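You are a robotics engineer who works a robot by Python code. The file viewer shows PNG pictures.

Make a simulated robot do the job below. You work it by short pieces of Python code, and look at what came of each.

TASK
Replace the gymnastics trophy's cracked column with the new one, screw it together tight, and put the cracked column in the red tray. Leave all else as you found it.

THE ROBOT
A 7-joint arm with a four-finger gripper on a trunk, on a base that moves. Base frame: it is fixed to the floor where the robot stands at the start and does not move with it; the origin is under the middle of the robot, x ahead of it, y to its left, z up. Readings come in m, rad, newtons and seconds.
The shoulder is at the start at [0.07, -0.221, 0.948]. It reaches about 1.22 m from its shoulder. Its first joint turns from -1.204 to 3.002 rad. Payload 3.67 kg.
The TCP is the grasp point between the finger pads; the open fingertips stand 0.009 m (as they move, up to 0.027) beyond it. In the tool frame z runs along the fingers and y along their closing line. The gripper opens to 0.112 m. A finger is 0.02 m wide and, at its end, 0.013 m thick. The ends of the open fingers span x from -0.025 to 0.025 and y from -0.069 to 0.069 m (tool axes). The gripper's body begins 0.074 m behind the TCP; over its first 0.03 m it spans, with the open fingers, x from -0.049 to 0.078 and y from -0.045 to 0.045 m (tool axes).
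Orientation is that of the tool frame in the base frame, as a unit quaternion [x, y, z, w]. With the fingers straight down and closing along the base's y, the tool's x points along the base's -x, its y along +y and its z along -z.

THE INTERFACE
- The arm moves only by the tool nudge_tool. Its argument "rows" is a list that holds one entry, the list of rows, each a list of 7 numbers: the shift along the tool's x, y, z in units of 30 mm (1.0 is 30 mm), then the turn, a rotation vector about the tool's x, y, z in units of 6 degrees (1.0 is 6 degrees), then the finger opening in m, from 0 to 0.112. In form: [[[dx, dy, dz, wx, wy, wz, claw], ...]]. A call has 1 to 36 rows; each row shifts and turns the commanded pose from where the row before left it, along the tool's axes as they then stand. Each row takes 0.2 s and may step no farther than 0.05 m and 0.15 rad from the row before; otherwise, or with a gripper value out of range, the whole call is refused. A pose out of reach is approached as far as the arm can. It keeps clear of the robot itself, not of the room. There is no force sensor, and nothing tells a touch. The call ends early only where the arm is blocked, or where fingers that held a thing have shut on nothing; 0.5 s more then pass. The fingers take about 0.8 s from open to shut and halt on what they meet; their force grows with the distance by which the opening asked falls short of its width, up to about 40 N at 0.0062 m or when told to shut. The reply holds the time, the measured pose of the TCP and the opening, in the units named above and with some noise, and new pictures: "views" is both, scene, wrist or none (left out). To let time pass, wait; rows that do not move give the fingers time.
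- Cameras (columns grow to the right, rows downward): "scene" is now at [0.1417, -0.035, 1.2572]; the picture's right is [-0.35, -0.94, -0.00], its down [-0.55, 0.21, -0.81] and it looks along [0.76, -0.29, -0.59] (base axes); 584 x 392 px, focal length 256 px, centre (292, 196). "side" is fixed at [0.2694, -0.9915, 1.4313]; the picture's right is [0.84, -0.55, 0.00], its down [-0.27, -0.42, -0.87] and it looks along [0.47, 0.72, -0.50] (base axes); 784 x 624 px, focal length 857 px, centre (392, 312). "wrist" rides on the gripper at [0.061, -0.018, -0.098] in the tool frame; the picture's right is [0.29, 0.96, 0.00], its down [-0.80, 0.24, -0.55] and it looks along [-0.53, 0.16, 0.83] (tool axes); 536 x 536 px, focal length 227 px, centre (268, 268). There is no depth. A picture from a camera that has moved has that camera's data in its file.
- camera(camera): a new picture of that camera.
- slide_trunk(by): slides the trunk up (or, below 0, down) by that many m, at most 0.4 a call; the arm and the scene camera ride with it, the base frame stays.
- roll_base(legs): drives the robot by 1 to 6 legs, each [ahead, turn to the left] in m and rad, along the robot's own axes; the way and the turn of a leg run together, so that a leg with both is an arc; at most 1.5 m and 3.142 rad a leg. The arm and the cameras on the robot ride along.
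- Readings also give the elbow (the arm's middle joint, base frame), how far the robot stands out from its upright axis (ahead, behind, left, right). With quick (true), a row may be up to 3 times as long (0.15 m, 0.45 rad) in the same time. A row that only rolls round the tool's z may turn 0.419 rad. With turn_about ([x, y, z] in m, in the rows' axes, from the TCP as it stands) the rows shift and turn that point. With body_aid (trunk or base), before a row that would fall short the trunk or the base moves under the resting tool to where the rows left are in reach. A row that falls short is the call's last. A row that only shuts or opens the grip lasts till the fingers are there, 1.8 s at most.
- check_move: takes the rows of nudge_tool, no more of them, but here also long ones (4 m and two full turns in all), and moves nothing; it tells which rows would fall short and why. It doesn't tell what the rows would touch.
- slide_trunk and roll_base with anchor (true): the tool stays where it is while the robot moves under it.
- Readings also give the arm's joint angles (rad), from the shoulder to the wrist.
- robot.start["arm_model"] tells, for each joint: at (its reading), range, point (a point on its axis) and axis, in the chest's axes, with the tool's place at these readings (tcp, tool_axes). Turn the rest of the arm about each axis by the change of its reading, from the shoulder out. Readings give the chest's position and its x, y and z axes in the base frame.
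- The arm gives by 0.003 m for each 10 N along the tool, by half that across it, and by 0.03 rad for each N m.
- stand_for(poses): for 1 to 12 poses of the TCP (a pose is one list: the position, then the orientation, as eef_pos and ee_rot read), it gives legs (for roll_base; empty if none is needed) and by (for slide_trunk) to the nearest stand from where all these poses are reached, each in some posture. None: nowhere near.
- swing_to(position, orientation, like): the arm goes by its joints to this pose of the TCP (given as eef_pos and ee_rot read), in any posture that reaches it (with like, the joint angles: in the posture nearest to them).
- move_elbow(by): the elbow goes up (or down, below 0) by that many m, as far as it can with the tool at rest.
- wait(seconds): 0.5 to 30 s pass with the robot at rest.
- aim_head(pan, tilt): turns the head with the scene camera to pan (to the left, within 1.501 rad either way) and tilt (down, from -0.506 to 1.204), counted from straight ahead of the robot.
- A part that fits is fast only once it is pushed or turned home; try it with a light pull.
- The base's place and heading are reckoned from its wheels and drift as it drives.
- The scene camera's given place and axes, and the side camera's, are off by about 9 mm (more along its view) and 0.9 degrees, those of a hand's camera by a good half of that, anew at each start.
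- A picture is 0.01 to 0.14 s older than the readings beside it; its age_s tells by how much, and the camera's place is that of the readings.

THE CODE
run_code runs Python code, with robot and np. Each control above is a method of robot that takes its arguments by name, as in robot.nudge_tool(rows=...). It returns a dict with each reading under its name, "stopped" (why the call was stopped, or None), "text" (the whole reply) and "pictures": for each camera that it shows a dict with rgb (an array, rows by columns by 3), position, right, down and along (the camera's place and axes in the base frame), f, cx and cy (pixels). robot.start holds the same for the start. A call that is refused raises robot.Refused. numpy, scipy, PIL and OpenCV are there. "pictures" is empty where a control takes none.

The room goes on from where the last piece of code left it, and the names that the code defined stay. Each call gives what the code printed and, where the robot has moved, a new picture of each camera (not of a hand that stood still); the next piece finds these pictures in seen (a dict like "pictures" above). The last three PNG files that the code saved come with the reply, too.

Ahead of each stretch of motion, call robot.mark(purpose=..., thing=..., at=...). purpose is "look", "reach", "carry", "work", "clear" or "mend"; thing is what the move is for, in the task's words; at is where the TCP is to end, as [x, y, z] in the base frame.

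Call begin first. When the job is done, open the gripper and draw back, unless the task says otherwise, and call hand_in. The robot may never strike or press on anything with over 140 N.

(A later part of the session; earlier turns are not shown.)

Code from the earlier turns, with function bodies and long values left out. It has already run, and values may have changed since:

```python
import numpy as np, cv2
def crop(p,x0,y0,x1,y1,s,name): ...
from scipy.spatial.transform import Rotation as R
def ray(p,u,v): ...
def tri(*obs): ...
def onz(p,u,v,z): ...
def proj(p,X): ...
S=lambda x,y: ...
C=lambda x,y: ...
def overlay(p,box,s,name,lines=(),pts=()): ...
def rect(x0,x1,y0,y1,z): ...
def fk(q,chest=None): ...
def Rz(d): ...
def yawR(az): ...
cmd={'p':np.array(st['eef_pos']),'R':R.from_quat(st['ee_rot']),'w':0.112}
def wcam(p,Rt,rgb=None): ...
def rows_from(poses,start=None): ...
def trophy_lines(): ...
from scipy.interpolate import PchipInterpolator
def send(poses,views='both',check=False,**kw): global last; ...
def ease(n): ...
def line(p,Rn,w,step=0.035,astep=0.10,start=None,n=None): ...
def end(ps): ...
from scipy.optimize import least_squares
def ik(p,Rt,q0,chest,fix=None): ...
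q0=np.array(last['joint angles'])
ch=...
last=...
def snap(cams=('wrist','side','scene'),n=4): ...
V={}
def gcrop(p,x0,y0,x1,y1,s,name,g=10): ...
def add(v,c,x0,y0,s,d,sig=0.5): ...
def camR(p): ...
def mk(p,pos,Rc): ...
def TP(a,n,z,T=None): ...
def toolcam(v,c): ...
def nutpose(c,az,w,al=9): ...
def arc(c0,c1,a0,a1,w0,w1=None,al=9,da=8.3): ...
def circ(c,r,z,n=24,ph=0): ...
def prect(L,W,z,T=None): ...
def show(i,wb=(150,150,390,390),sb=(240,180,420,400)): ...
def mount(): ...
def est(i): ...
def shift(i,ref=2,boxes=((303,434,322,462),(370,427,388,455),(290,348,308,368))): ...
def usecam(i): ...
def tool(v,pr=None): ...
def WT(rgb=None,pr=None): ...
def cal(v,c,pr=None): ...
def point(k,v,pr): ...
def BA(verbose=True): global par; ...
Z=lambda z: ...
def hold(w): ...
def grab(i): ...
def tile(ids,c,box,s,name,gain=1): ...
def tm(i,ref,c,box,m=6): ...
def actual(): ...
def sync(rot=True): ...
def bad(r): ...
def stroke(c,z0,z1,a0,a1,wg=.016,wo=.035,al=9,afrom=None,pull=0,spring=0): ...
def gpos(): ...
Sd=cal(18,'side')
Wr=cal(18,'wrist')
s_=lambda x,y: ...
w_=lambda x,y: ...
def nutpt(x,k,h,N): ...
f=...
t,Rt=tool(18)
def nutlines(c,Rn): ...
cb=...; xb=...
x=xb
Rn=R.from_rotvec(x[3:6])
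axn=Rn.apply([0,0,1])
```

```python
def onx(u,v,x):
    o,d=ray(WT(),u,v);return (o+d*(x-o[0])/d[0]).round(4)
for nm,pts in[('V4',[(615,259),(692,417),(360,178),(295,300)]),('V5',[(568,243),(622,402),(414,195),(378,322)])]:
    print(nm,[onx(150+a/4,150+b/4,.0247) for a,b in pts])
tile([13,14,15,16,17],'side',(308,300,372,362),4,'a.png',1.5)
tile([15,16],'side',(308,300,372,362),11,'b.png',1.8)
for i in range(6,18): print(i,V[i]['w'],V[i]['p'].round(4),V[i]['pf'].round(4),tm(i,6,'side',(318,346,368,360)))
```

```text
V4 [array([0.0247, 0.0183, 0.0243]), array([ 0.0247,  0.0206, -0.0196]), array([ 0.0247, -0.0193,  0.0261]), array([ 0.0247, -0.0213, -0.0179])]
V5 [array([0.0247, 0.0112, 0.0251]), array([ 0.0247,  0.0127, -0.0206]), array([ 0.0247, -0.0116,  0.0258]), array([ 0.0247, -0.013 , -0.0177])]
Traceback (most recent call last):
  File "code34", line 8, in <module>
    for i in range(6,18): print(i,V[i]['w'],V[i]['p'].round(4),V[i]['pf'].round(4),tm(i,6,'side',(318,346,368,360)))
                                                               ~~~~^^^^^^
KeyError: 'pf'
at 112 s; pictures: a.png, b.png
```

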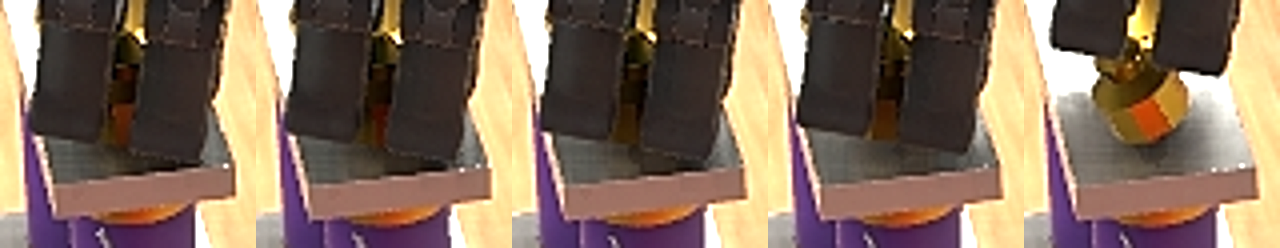

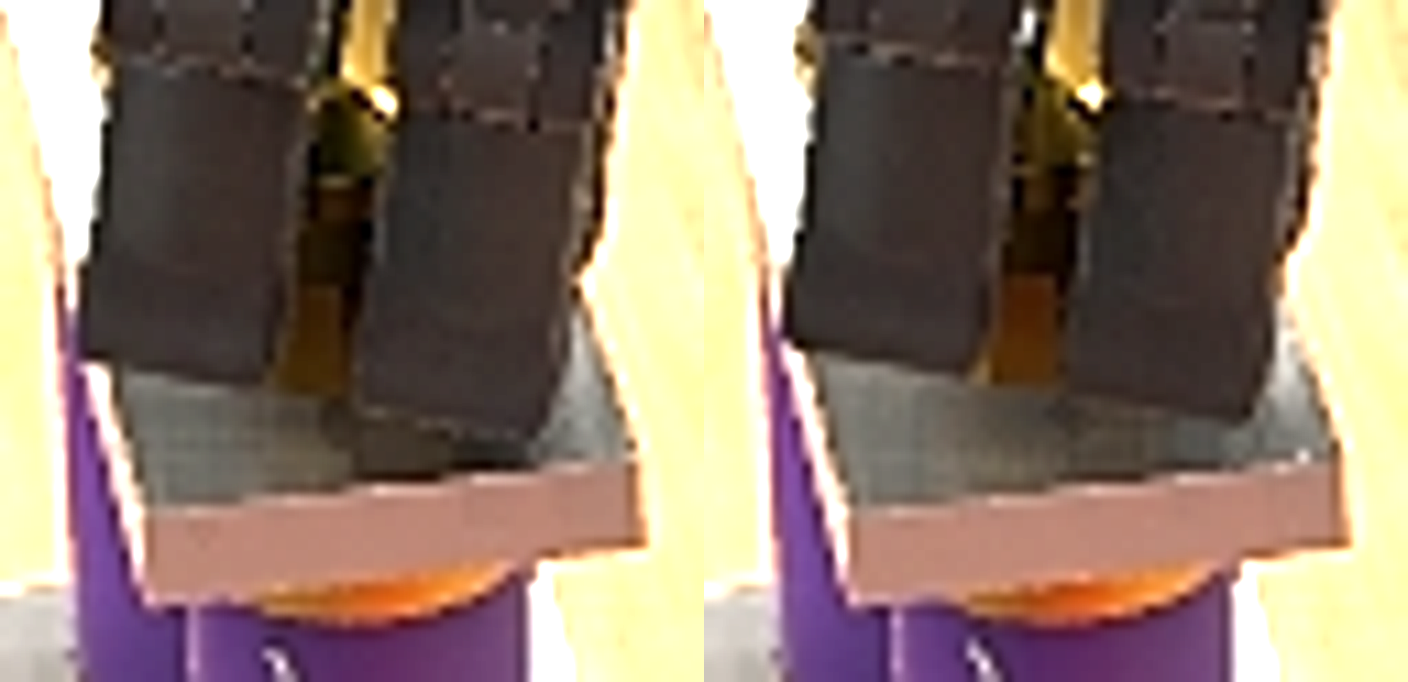

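```python
gm=np.array([0.6908,-0.2226,0.9214])
tgt=nutpose(gm,340,.038,-20)
robot.mark(purpose='mend',thing='regrip the right nut',at=tgt[0].tolist())
sync();cmd['w']=.016
pre=(tgt[0]-tgt[1].apply([0,0,.022]),tgt[1],.038)
ps=line(*pre);ps=[(a,b,.038) for a,b,c in ps]
ps+=line(*tgt,step=.008,start=end(ps))
r=send(ps,views=None)
grab(19);shift(19);crop(V[19]['wrist'],190,170,340,320,6,'a.png');crop(V[19]['side'],290,270,390,370,9,'b.png')
```

```text
n 9 t 113.8 stopped None pos [0.6818, -0.219, 0.9434] err mm [-1.8  1.   1. ] deg [ 0.17  0.09 -0.09] w 0.0378 q [2.311, 0.668, 0.613, 2.147, -1.693, -0.934, -1.435]
view 19 err [-1.   0.1  1.7] fk [-0.5  2.4  3.4]
base shift px [(1.25, 0.875, 0.96), (1.375, 0.5, 0.99), (-0.5, 0.875, 1.0)]
at 114 s; pictures: scene, wrist, side, a.png, b.png
```

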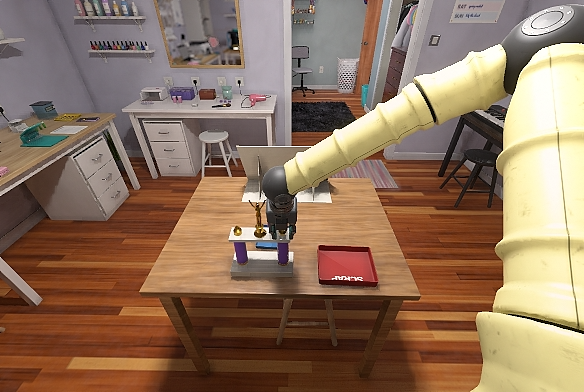

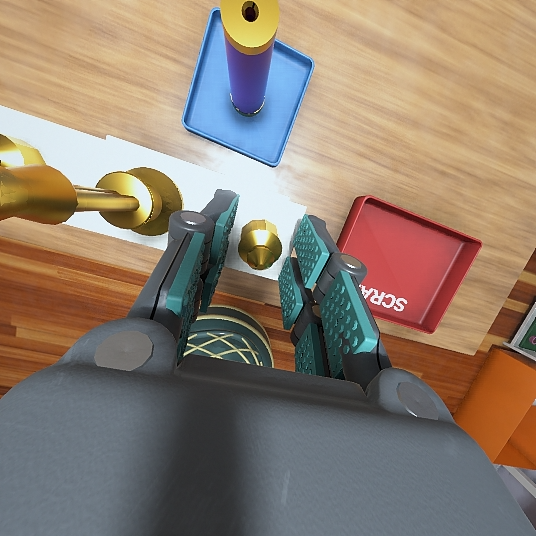

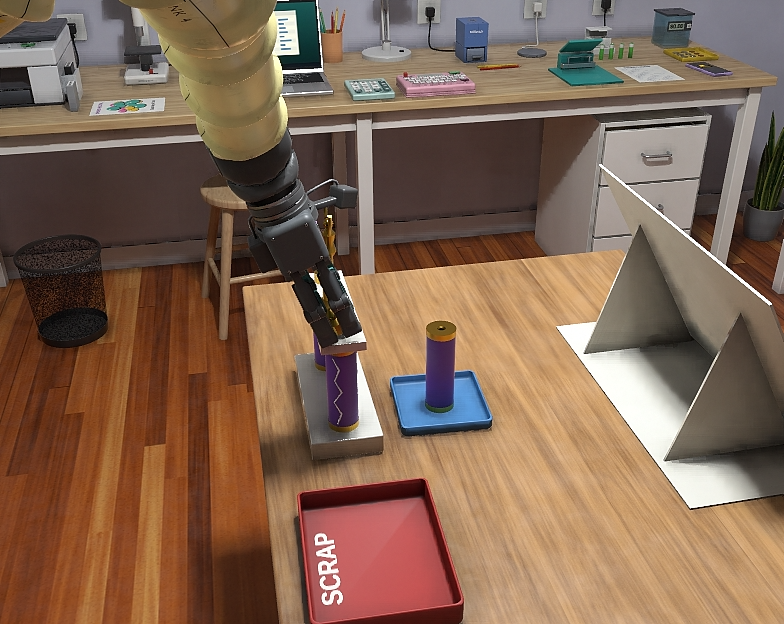

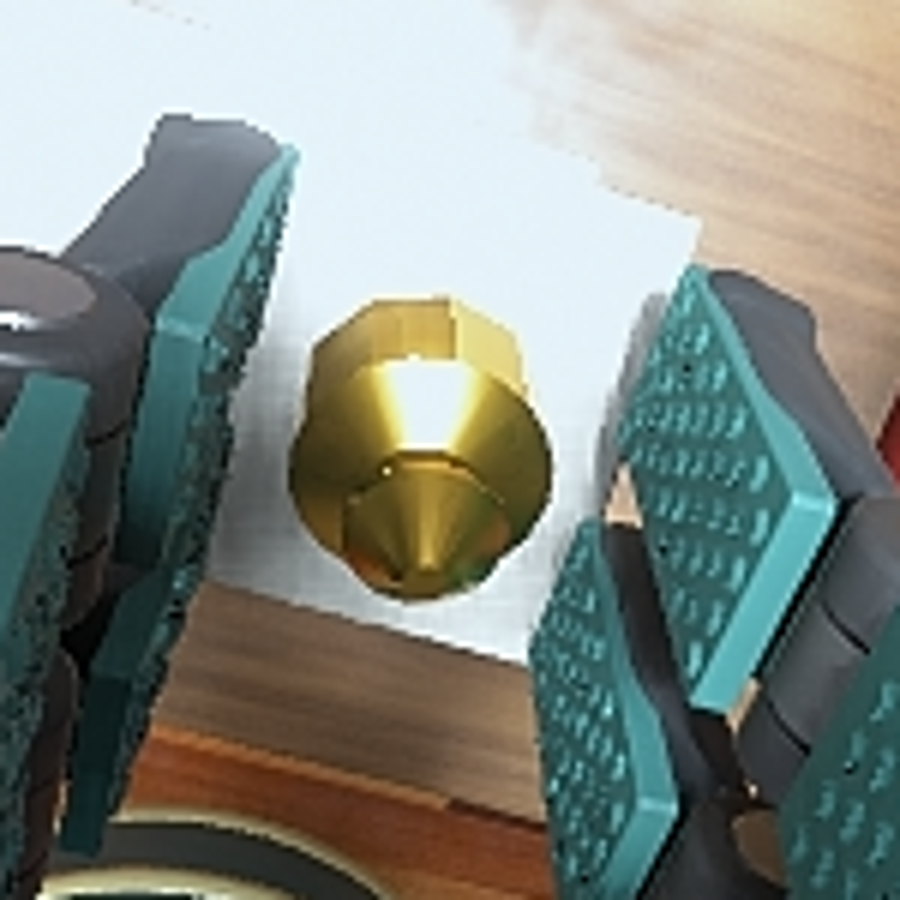

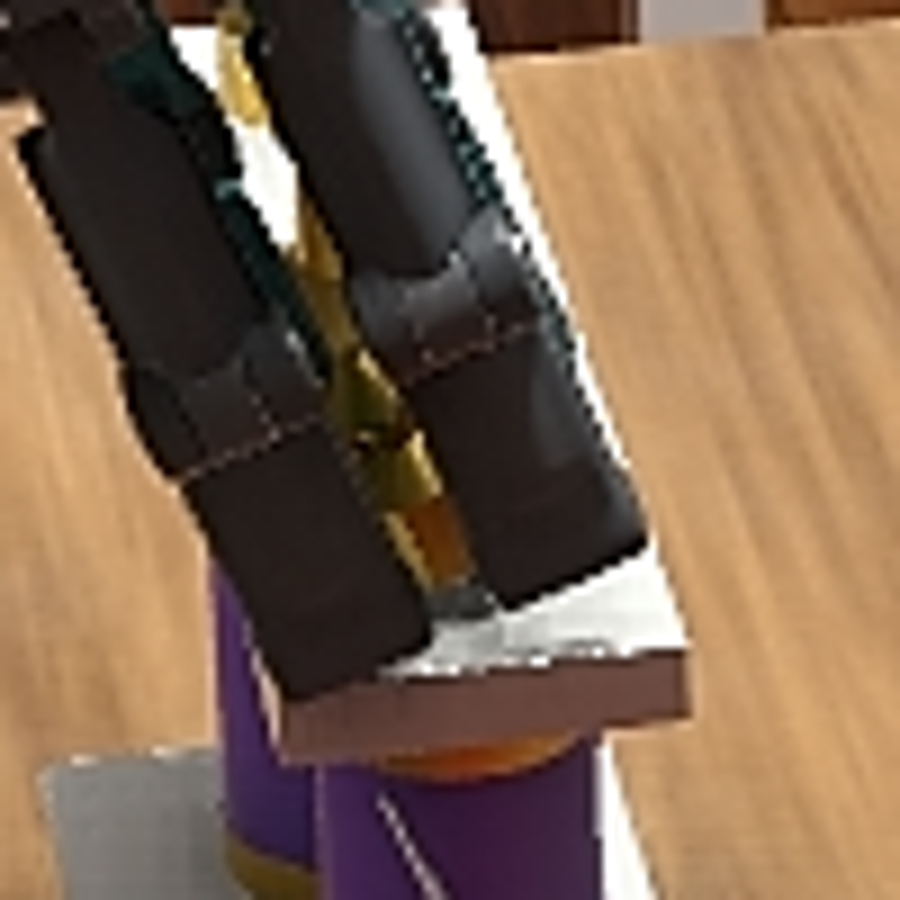

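```python
sync()
p1=cmd['p']+Z(-.001)
r=send([(p1,cmd['R'],.033),(p1,cmd['R'],.028),(p1,cmd['R'],.020)]+[(p1+Z(z),cmd['R'],.020) for z in(.002,.005,.009,.013)],views=None)
grab(20);shift(20);crop(V[20]['wrist'],190,170,340,320,6,'a.png');crop(V[20]['side'],290,270,390,370,9,'b.png')
```

```text
n 7 t 116.1 stopped None pos [0.6823, -0.2194, 0.9538] err mm [-0.5 -0.3 -2.8] deg [-0.19 -0.2   0.15] w 0.0239 q [2.33, 0.667, 0.611, 2.149, -1.676, -0.937, -1.452]
view 20 err [ 0.  -1.1 -2.6] fk [ 0.3  1.4 -1.5]
base shift px [(1.375, 1.25, 0.98), (1.5, 0.5, 0.99), (-0.5, 1.0, 1.0)]
at 116 s; pictures: scene, wrist, side, a.png, b.png
```

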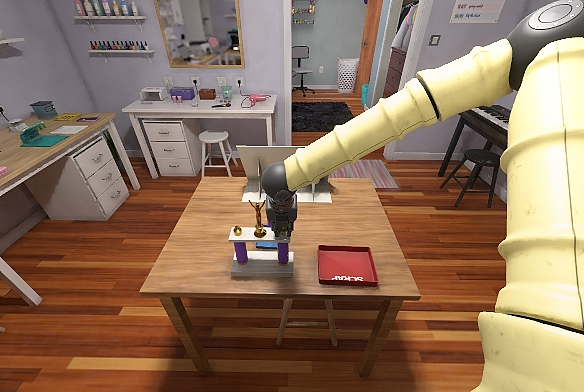

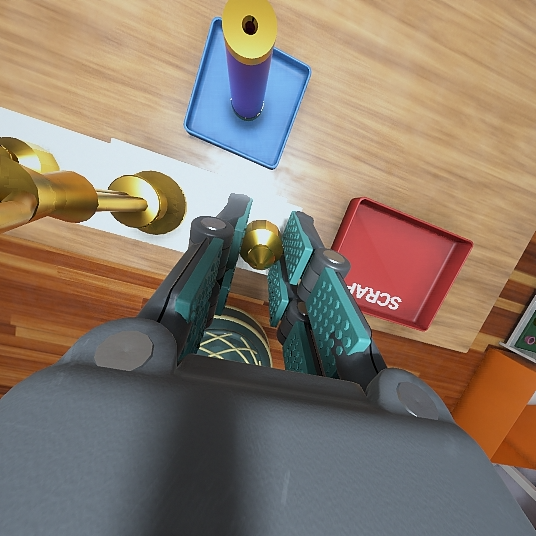

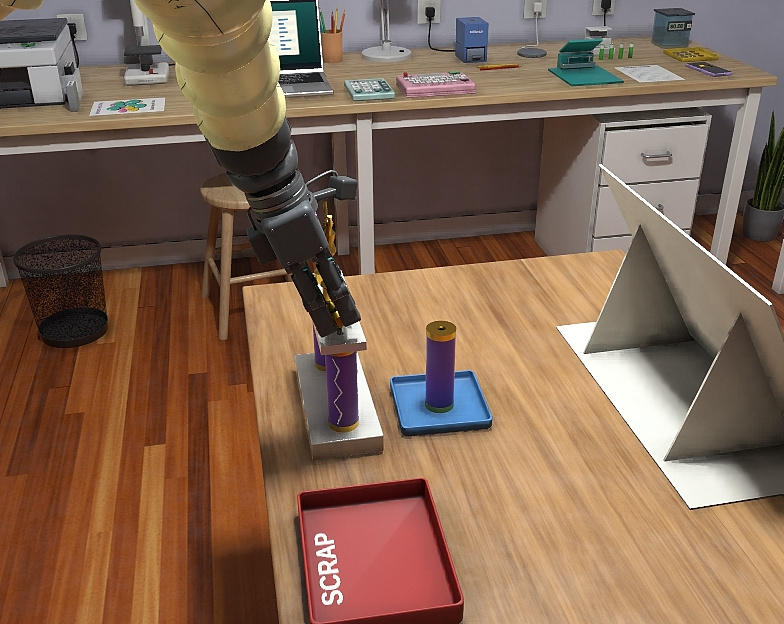

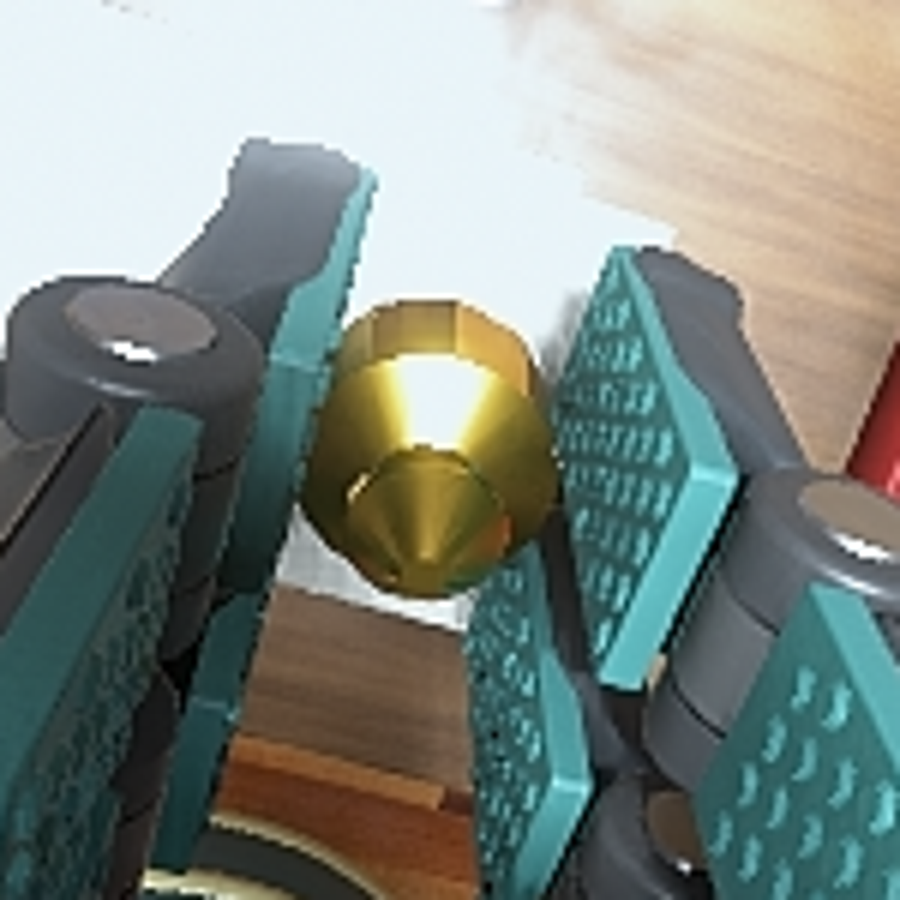

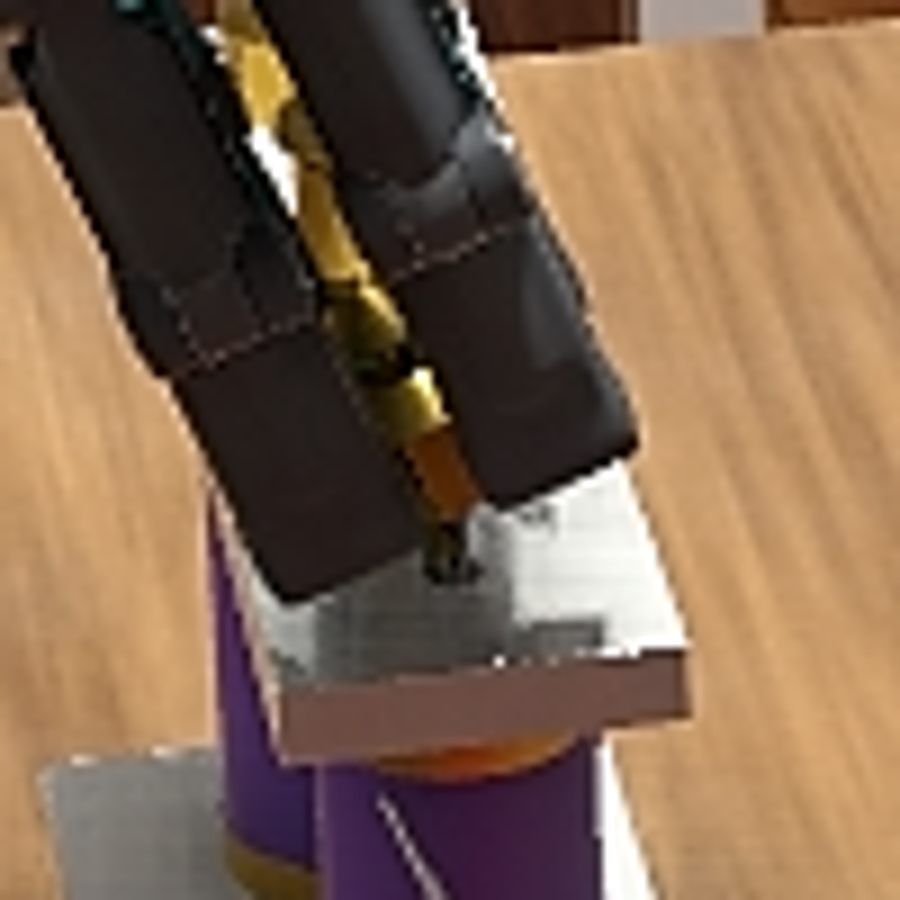

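```python
Wt=WT(V[20]['wrist']['rgb']);w_=lambda x,y:np.array([190+x/6,170+y/6])
t,Rt=tool(20);Sd=cal(20,'side')
def f(x):
    Rn=R.from_rotvec([x[3],x[4],0])*R.from_euler('x',180,degrees=True)*R.from_euler('z',x[5]);c=x[:3]
    pt=lambda k,h,r_=.013:c+Rn.apply([r_*np.cos(k*np.pi/5),r_*np.sin(k*np.pi/5),h])
    e=[*(proj(Wt,pt(0,.0005))-w_(456,300)),*(proj(Wt,pt(1,.0005))-w_(376,302)),*(proj(Wt,pt(0,.013))-w_(455,357)),*(proj(Wt,pt(1,.013))-w_(372,360)),*(proj(Wt,pt(0,.0325,0))-w_(422,577)),*(proj(Wt,pt(-1,.0005))-w_(522,335))]
    q=proj(Wt,c+Rn.apply(circ([0,0],.013,.013,60)));e+=[q[:,0].min()-w_(298,0)[0],q[:,0].max()-w_(563,0)[0]]
    e.append((pt(0,.009,0)[0])/.001)
    return e
s=least_squares(f,[0,0,.03,0,0,0]);x=s.x;print(s.cost,x[:3].round(4),np.degrees(x[3:]).round(1))
Rn=R.from_rotvec([x[3],x[4],0])*R.from_euler('x',180,degrees=True)*R.from_euler('z',x[5]);print(Rn.apply([0,0,1]))
overlay(Wt,(230,200,300,280),12,'a.png',nutlines(x[:3],Rn));overlay(Sd,(290,270,390,370),9,'b.png',nutlines(t+Rt.apply(x[:3]),Rt*Rn))
```

```text
1.172380588965912 [0.0001 0.0003 0.0316] [0.3 1.4 4.8]
[-0.02500949  0.00545885 -0.99967231]
at 116 s; pictures: a.png, b.png
```

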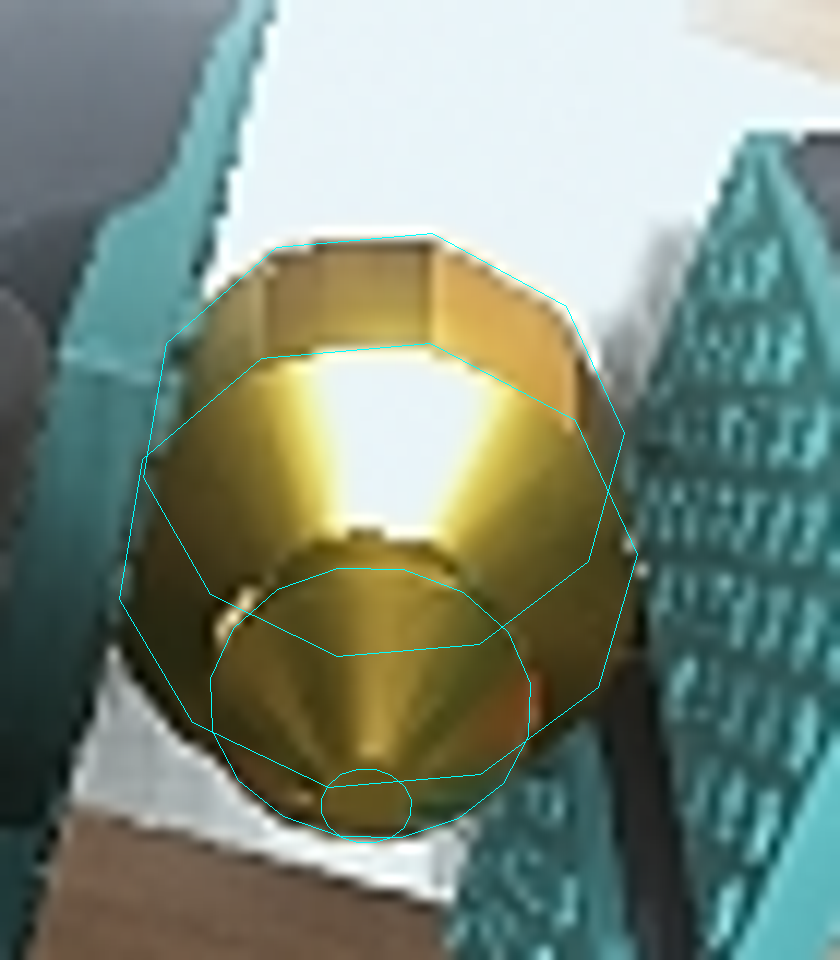

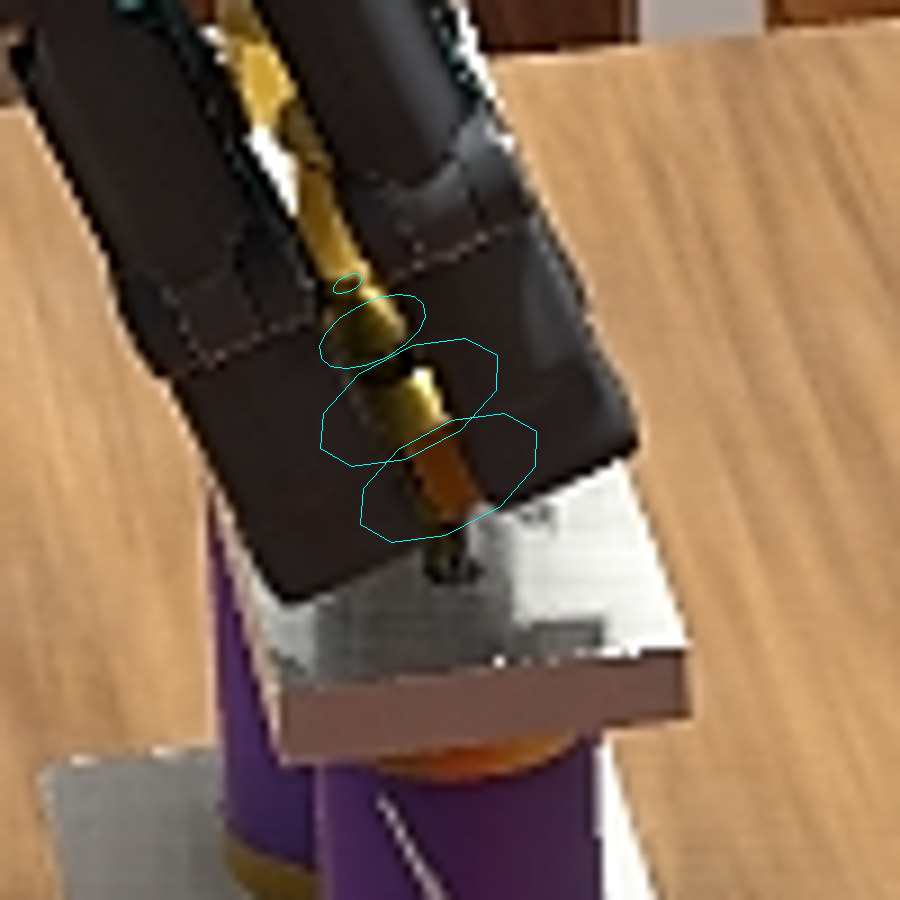

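```python
from scipy.interpolate import CubicHermiteSpline
def path(wps,start=None):
    # wps: (pos,R,w,nrows)
    s=start or cmd;T=np.cumsum([0]+[w[3] for w in wps]);Rs=[s['R']]+[w[1] for w in wps]
    Y=np.array([[*s['p'],s['w']]]+[[*w[0],w[2]] for w in wps])
    d=PchipInterpolator(T,Y).derivative()(T);d[0]=0.4*(Y[1]-Y[0])/T[1];d[-1]=0.4*(Y[-1]-Y[-2])/(T[-1]-T[-2])
    sp=CubicHermiteSpline(T,Y,d);out=[]
    for t_ in range(1,T[-1]+1):
        j=np.searchsorted(T,t_)-1;u=(t_-T[j])/(T[j+1]-T[j]);y=sp(t_)
        out.append((y[:3],R.from_rotvec((Rs[j+1]*Rs[j].inv()).as_rotvec()*u)*Rs[j],float(np.clip(y[3],0,.112))))
    rr=np.array(rows_from(out,s));print('max step',(np.linalg.norm(rr[:,:3],axis=1).max()*.03).round(3),'rot',(np.linalg.norm(rr[:,3:6],axis=1).max()*np.radians(6)).round(3))
    return out
PR=TP(-.155,.11,0.7588)
robot.mark(purpose='carry',thing='right nut to the table',at=nutpose(PR,330,0,1.5)[0].tolist())
sync();cmd['w']=.02
ps=path([(*nutpose(TP(-.12,.02,.945),337,.02,-12),3),(*nutpose(TP(-.155,.10,.88),330,.02,1.5),4),(*nutpose(PR+Z(.015),330,.02,1.5),4),(*nutpose(PR,330,.02,1.5),3)])
r=send(ps+[ps[-1]],views=None)
grab(21);crop(V[21]['wrist'],190,170,340,320,6,'a.png');crop(V[21]['side'],390,400,490,500,9,'b.png');print(tm(21,20,'wrist',(246,224,278,272)),gpos())
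```

```text
max step 0.034 rot 0.066
n 15 t 119.8 stopped None pos [0.7623, -0.3403, 0.7819] err mm [-0.6 -0.2  0.8] deg [-0.2  -0.14  0.09] w 0.0238 q [1.972, 0.737, 0.614, 1.67, -1.248, -0.902, -1.951]
view 21 err [ 0.9 -1.2  1. ] fk [0.7 0.5 1.3]
(0.3, 6.0, 0.24) [ 0.76324264 -0.3405521   0.75993487]
at 120 s; pictures: scene, wrist, side, a.png, b.png
```

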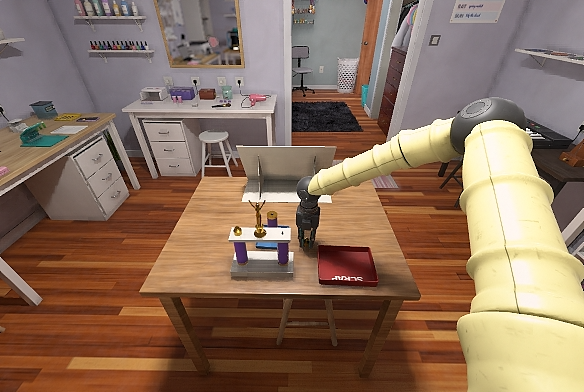

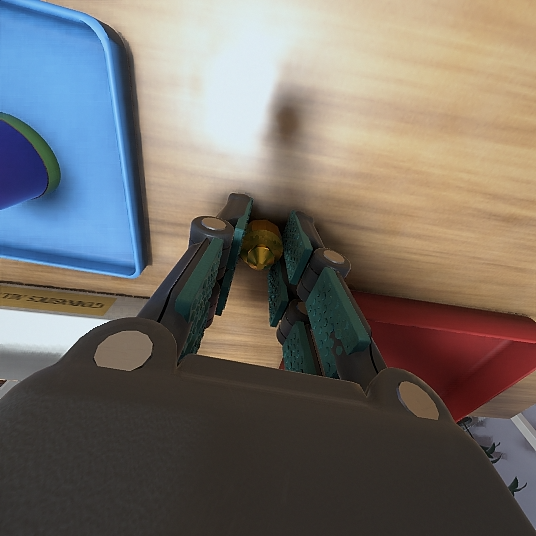

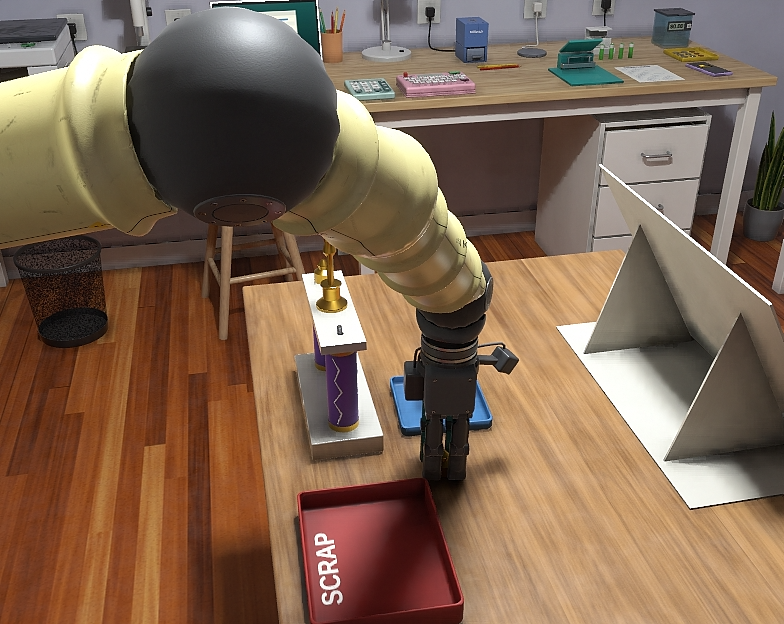

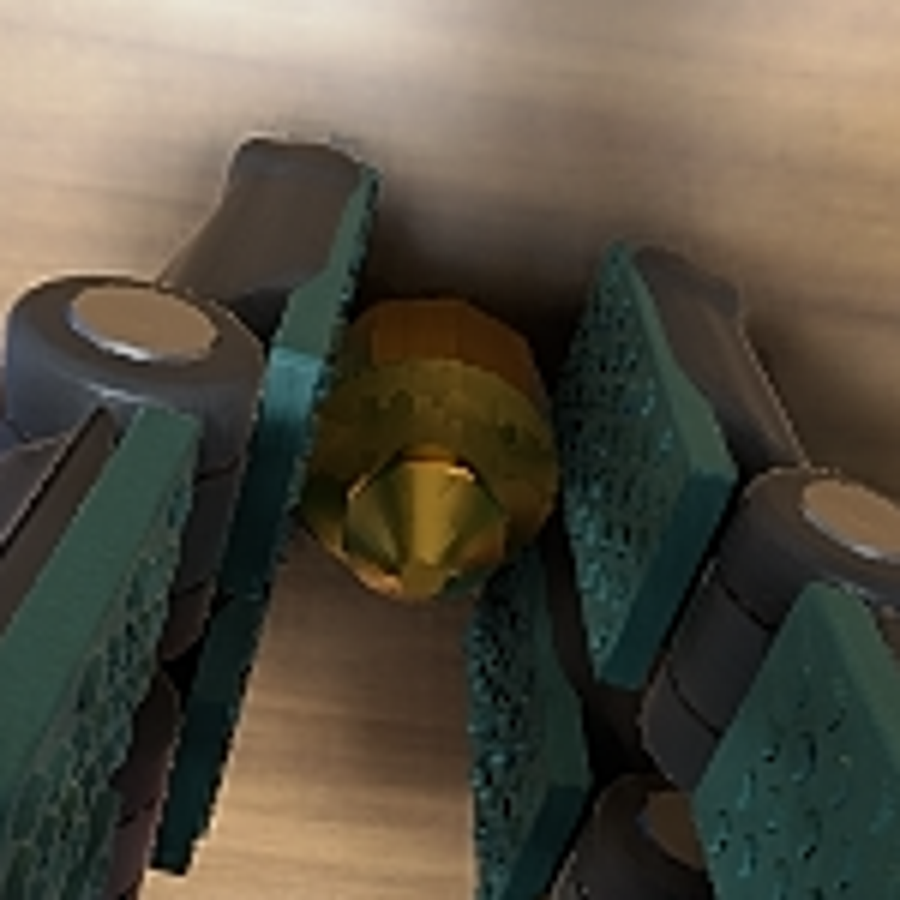

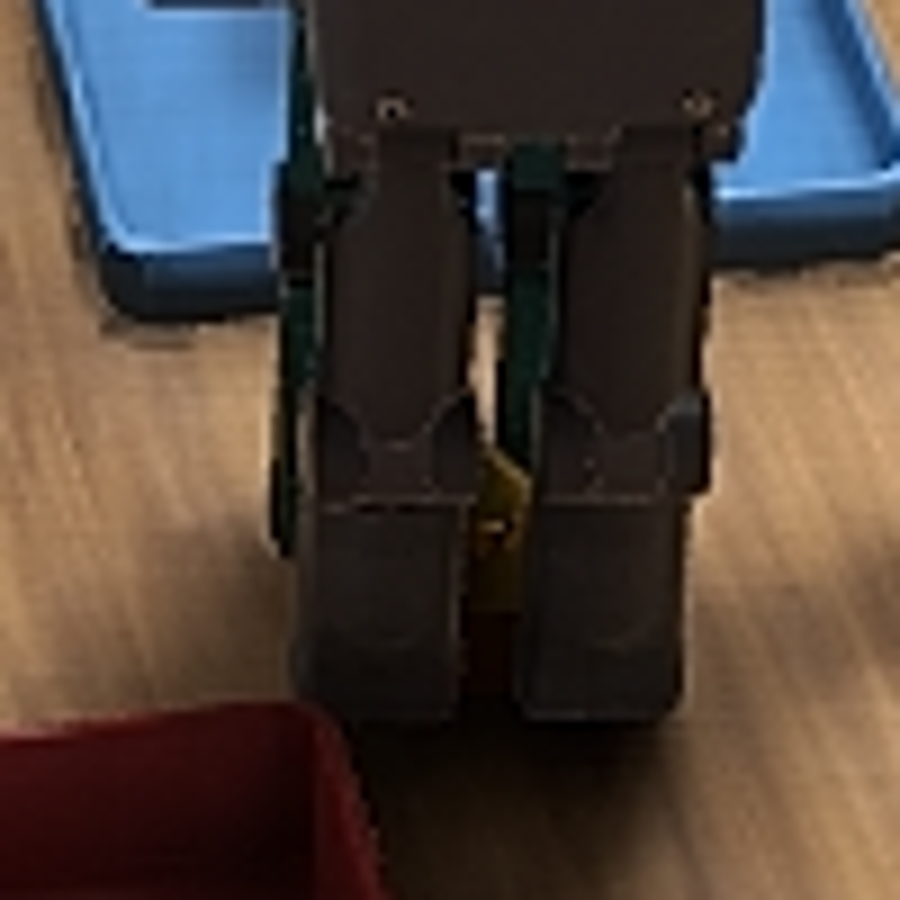

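```python
PR_set=gpos();sync();cmd['w']=.02
up=np.array([0.775,-0.30,1.13])
robot.mark(purpose='clear',thing='right nut',at=up.tolist())
ps=[hold(.042)]
ps+=path([(cmd['p']+Z(.05),cmd['R'],.042,3),(up,yawR(335),.046,7)],start=end(ps))
r=send(ps,views=None)
grab(22);shift(22)
NL=np.array([0.7460,-0.0912,0.9172])
q0=np.array(last['joint angles']);ch=np.array(last['chest position'])
tg=(np.array([0.765,-0.06,1.11]),nutpose(NL,-7,0)[1])
for j2 in(0.45,0.6):
    q1,c=ik(tg[0],tg[1],[2.3,.5,.7,1.7,2.1,1.2,1.1],ch,(1,j2));print(q1.round(2),c)
    for u in np.linspace(0,1,9):
        a,b,pts=fk(q0+(q1-q0)*u,ch);print('  ',a.round(2),b.apply([0,0,1]).round(2),pts[3].round(2))
crop(V[22]['side'],280,190,500,500,4,'a.png')
```

```text
max step 0.054 rot 0.013
Traceback (most recent call last):
  File "code39", line 7, in <module>
    r=send(ps,views=None)
  File "code5", line 9, in send
    r=robot.nudge_tool(rows=[rows],**({'views':views} if views else {}),**kw)
Refused: row 7 steps farther than a row can; nothing moved
at 120 s; pictures: scene, wrist, side
```

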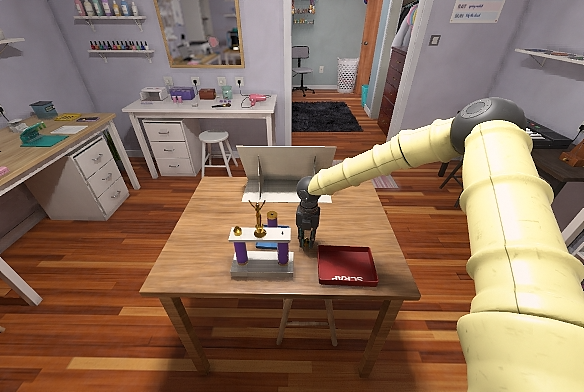

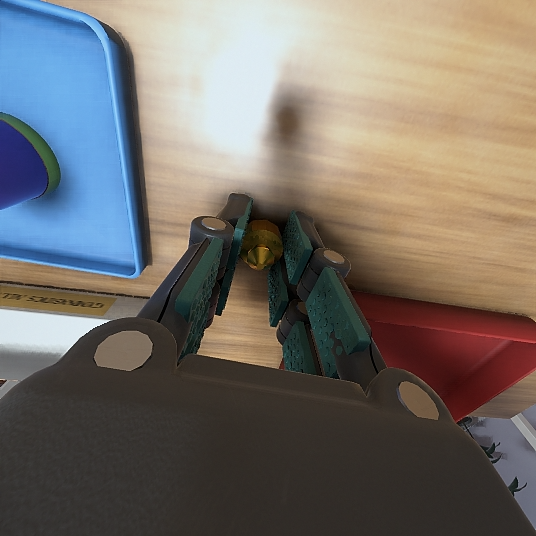

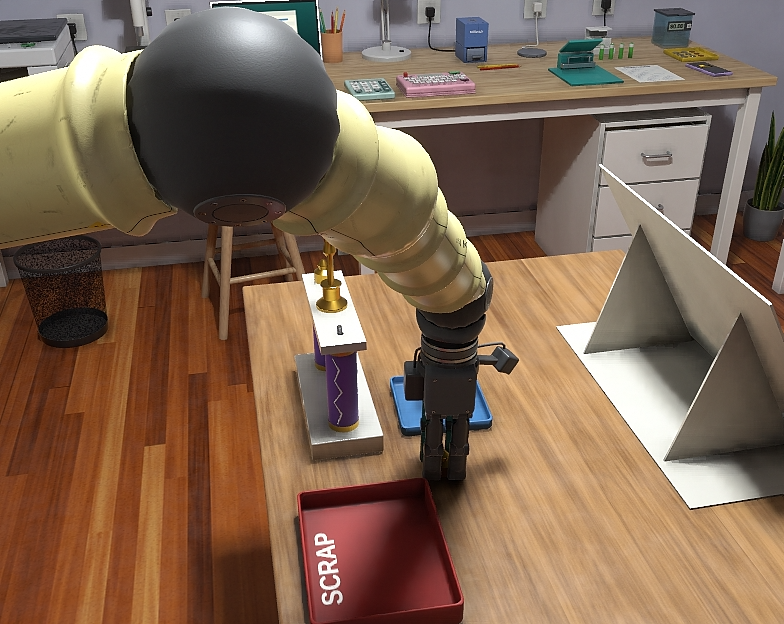

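```python
ps=[hold(.042)]
ps+=path([(cmd['p']+Z(.05),cmd['R'],.042,3),(up,yawR(335),.046,9)],start=end(ps))
r=send(ps,views=None)
grab(22);shift(22)
NL=np.array([0.7460,-0.0912,0.9172])
q0=np.array(last['joint angles']);ch=np.array(last['chest position'])
tg=(np.array([0.765,-0.06,1.11]),nutpose(NL,-7,0)[1])
for j2 in(0.3,0.5):
    q1,c=ik(tg[0],tg[1],[2.3,.5,.7,1.7,2.1,1.2,1.1],ch,(1,j2));print(q1.round(2),c)
    for u in np.linspace(0,1,9):
        a,b,pts=fk(q0+(q1-q0)*u,ch);print('  ',a.round(2),b.apply([0,0,1]).round(2),pts[3].round(2))
crop(V[22]['side'],280,190,500,500,4,'a.png')
```

```text
max step 0.041 rot 0.01
n 13 t 123.7 stopped None pos [0.7749, -0.2992, 1.1288] err mm [-0.1  0.8 -1.2] deg [ 0.16  0.2  -0.29] w 0.0445 q [2.361, 0.731, 0.768, 1.649, -1.011, -1.354, -2.079]
view 22 err [ 0.5  0.6 -1.2] fk [ 0.2  1.1 -0.4]
base shift px [(1.375, 1.125, 0.99), (1.25, 0.125, 0.97), (-0.5, 0.875, 1.0)]
[2.34 0.3  0.71 1.56 2.51 1.26 0.82] 1.1511192066056533e-22
   [ 0.78 -0.3   1.13] [-0.  0. -1.] [ 0.37 -0.55  1.44]
   [ 0.79 -0.17  1.16] [ 0.05  0.46 -0.89] [ 0.39 -0.53  1.45]
   [ 0.83 -0.08  1.21] [ 0.2   0.75 -0.63] [ 0.4  -0.5   1.46]
   [ 0.89 -0.04  1.26] [ 0.46  0.8  -0.39] [ 0.41 -0.48  1.47]
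   [ 0.95 -0.04  1.28] [ 0.7   0.64 -0.31] [ 0.42 -0.46  1.48]
   [ 0.98 -0.07  1.25] [ 0.82  0.37 -0.44] [ 0.43 -0.43  1.48]
   [ 0.95 -0.1   1.18] [ 0.7   0.13 -0.71] [ 0.44 -0.4   1.49]
   [ 0.88 -0.09  1.13] [ 0.34  0.01 -0.94] [ 0.45 -0.38  1.49]
   [ 0.77 -0.06  1.11] [-0.16  0.02 -0.99] [ 0.45 -0.35  1.5 ]
[2.03 0.5  1.22 1.56 2.11 1.54 1.08] 7.054942430787834e-20
   [ 0.78 -0.3   1.13] [-0.  0. -1.] [ 0.37 -0.55  1.44]
   [ 0.8  -0.16  1.16] [ 0.09  0.49 -0.87] [ 0.39 -0.54  1.43]
   [ 0.85 -0.06  1.22] [ 0.26  0.79 -0.56] [ 0.41 -0.52  1.43]
   [ 0.91 -0.03  1.29] [ 0.51  0.82 -0.27] [ 0.43 -0.51  1.42]
   [ 0.96 -0.04  1.3 ] [ 0.75  0.64 -0.18] [ 0.44 -0.5   1.41]
   [ 0.99 -0.07  1.26] [ 0.86  0.38 -0.34] [ 0.46 -0.48  1.4 ]
   [ 0.96 -0.08  1.19] [ 0.74  0.17 -0.65] [ 0.47 -0.47  1.39]
   [ 0.88 -0.08  1.13] [ 0.36  0.06 -0.93] [ 0.49 -0.45  1.38]
   [ 0.77 -0.06  1.11] [-0.16  0.02 -0.99] [ 0.5  -0.44  1.36]
at 124 s; pictures: scene, wrist, side, a.png
```

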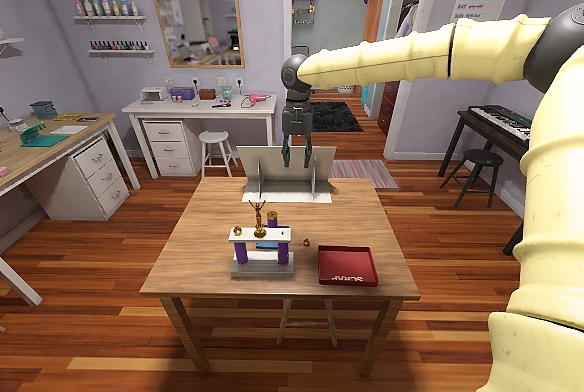

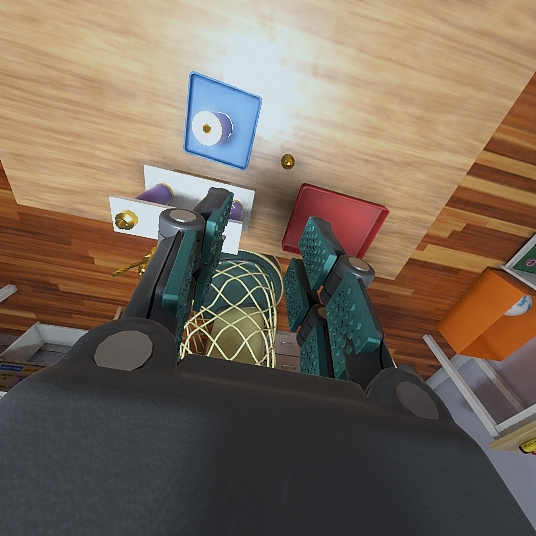

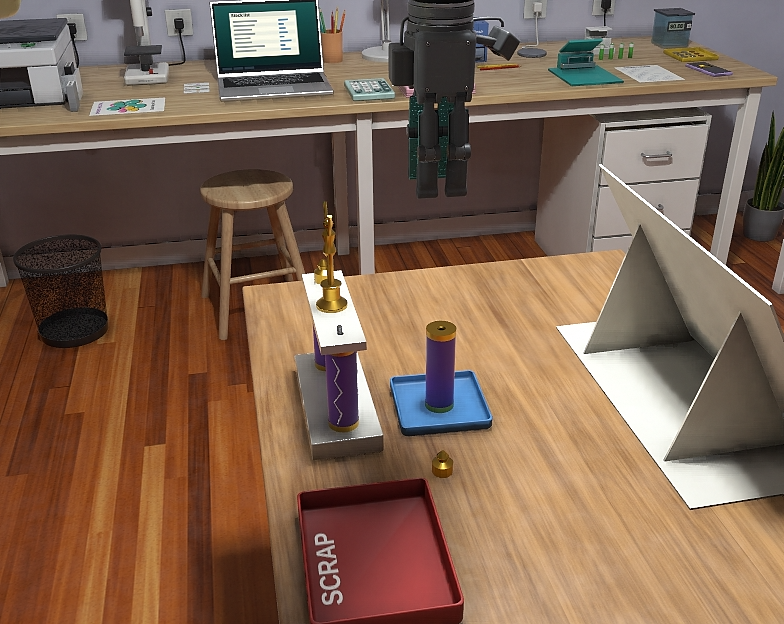

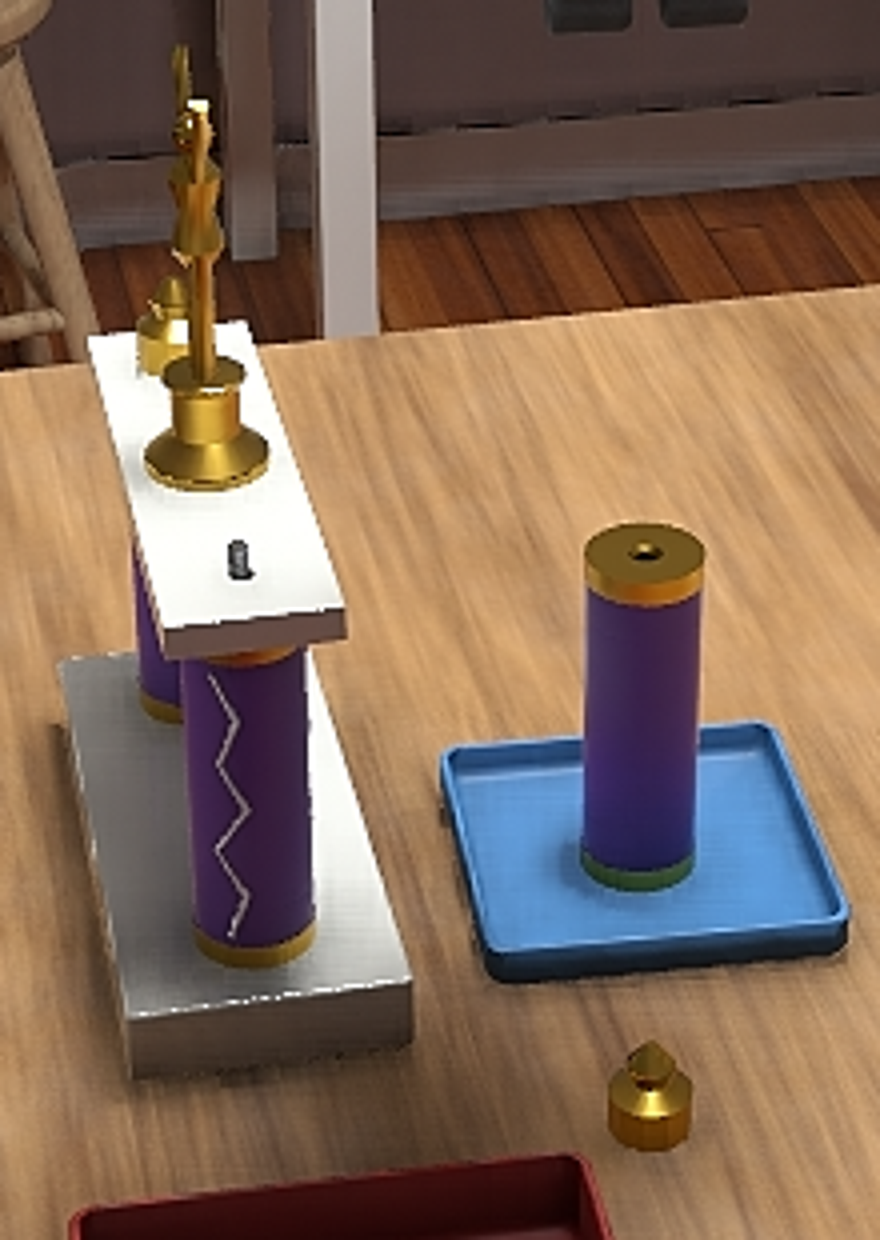

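```python
robot.mark(purpose='reach',thing='left nut of the trophy',at=nutpose(NL,-7,0)[0].tolist())
try:
    last=robot.swing_to(position=[0.762,-0.068,1.10],orientation=tg[1].as_quat().tolist(),like=[2.38,0.25,0.62,1.57,2.55,1.2,0.8]);print(last['text'])
except robot.Refused as e: print(e)
```

```text
clock: 130.8
eef_pos: [0.7617, -0.0687, 1.0984]
ee_rot: [0.995, -0.059, -0.076, -0.005]
gripper_width: 0.0445
joint angles: [2.358, 0.288, 0.665, 1.581, 2.541, 1.22, 0.794]
elbow: [0.4469, -0.3469, 1.5059]
trunk travel left (down, up): [-0.615, 0.225]
robot x, y, heading: [-0.0, 0.0013, -0.001]
stands out: [0.867, 0.28, 0.3, 0.44]
chest position: [0.0, 0.0003, 1.1662]
chest axes: [[1.0, 0.0, -0.0002], [0.0, 1.0, 0.0003], [0.0002, -0.0003, 1.0]]
head pan, tilt: [-0.361, 0.628]
at 131 s; pictures: scene, wrist, side
```

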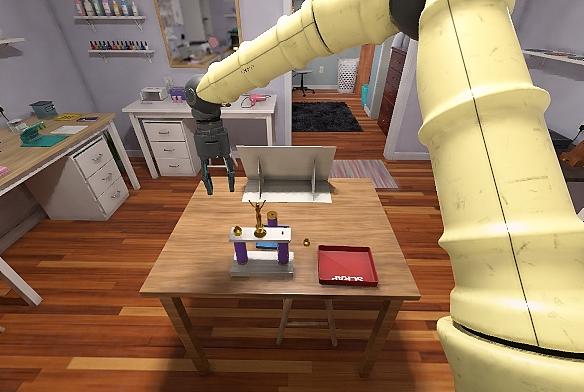

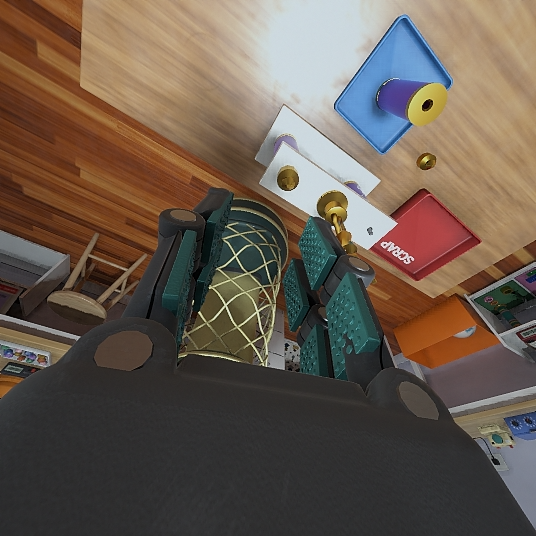

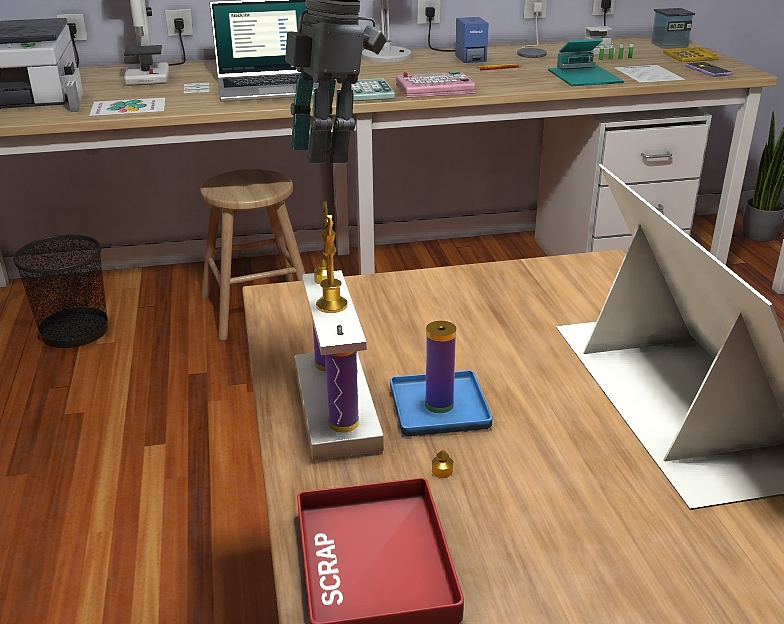

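```python
sync();cmd['w']=.045;grab(23)
A_=np.array([np.cos(1.195),np.sin(1.195),0])
ps=path([(*nutpose(NL+A_*.012+Z(.07),-7,.04),4),(*nutpose(NL+A_*.002+Z(.022),-7,.038),4)])
send(ps+arc(NL+Z(.022),NL,-7,143,.038),check=True)
r=send(ps,views=None)
grab(24)
crop(V[24]['wrist'],210,85,460,365,4,'a.png');crop(V[23]['wrist'],240,70,460,270,5,'b.png')
```

```text
view 23 err [ 0.2 -0.5 -0. ] fk [-0.3  1.   0.1]
max step 0.027 rot 0.002
every row is in reach
n 8 t 132.8 stopped None pos [0.7473, -0.0892, 0.9622] err mm [-2.9  0.6  1. ] deg [ 0.15  0.18 -0.03] w 0.0383 q [2.238, 0.297, 0.592, 1.674, 2.456, 1.019, 0.824]
view 24 err [-1.4  0.2  0.7] fk [-2.4  1.7  1.1]
at 133 s; pictures: scene, wrist, side, a.png, b.png
```

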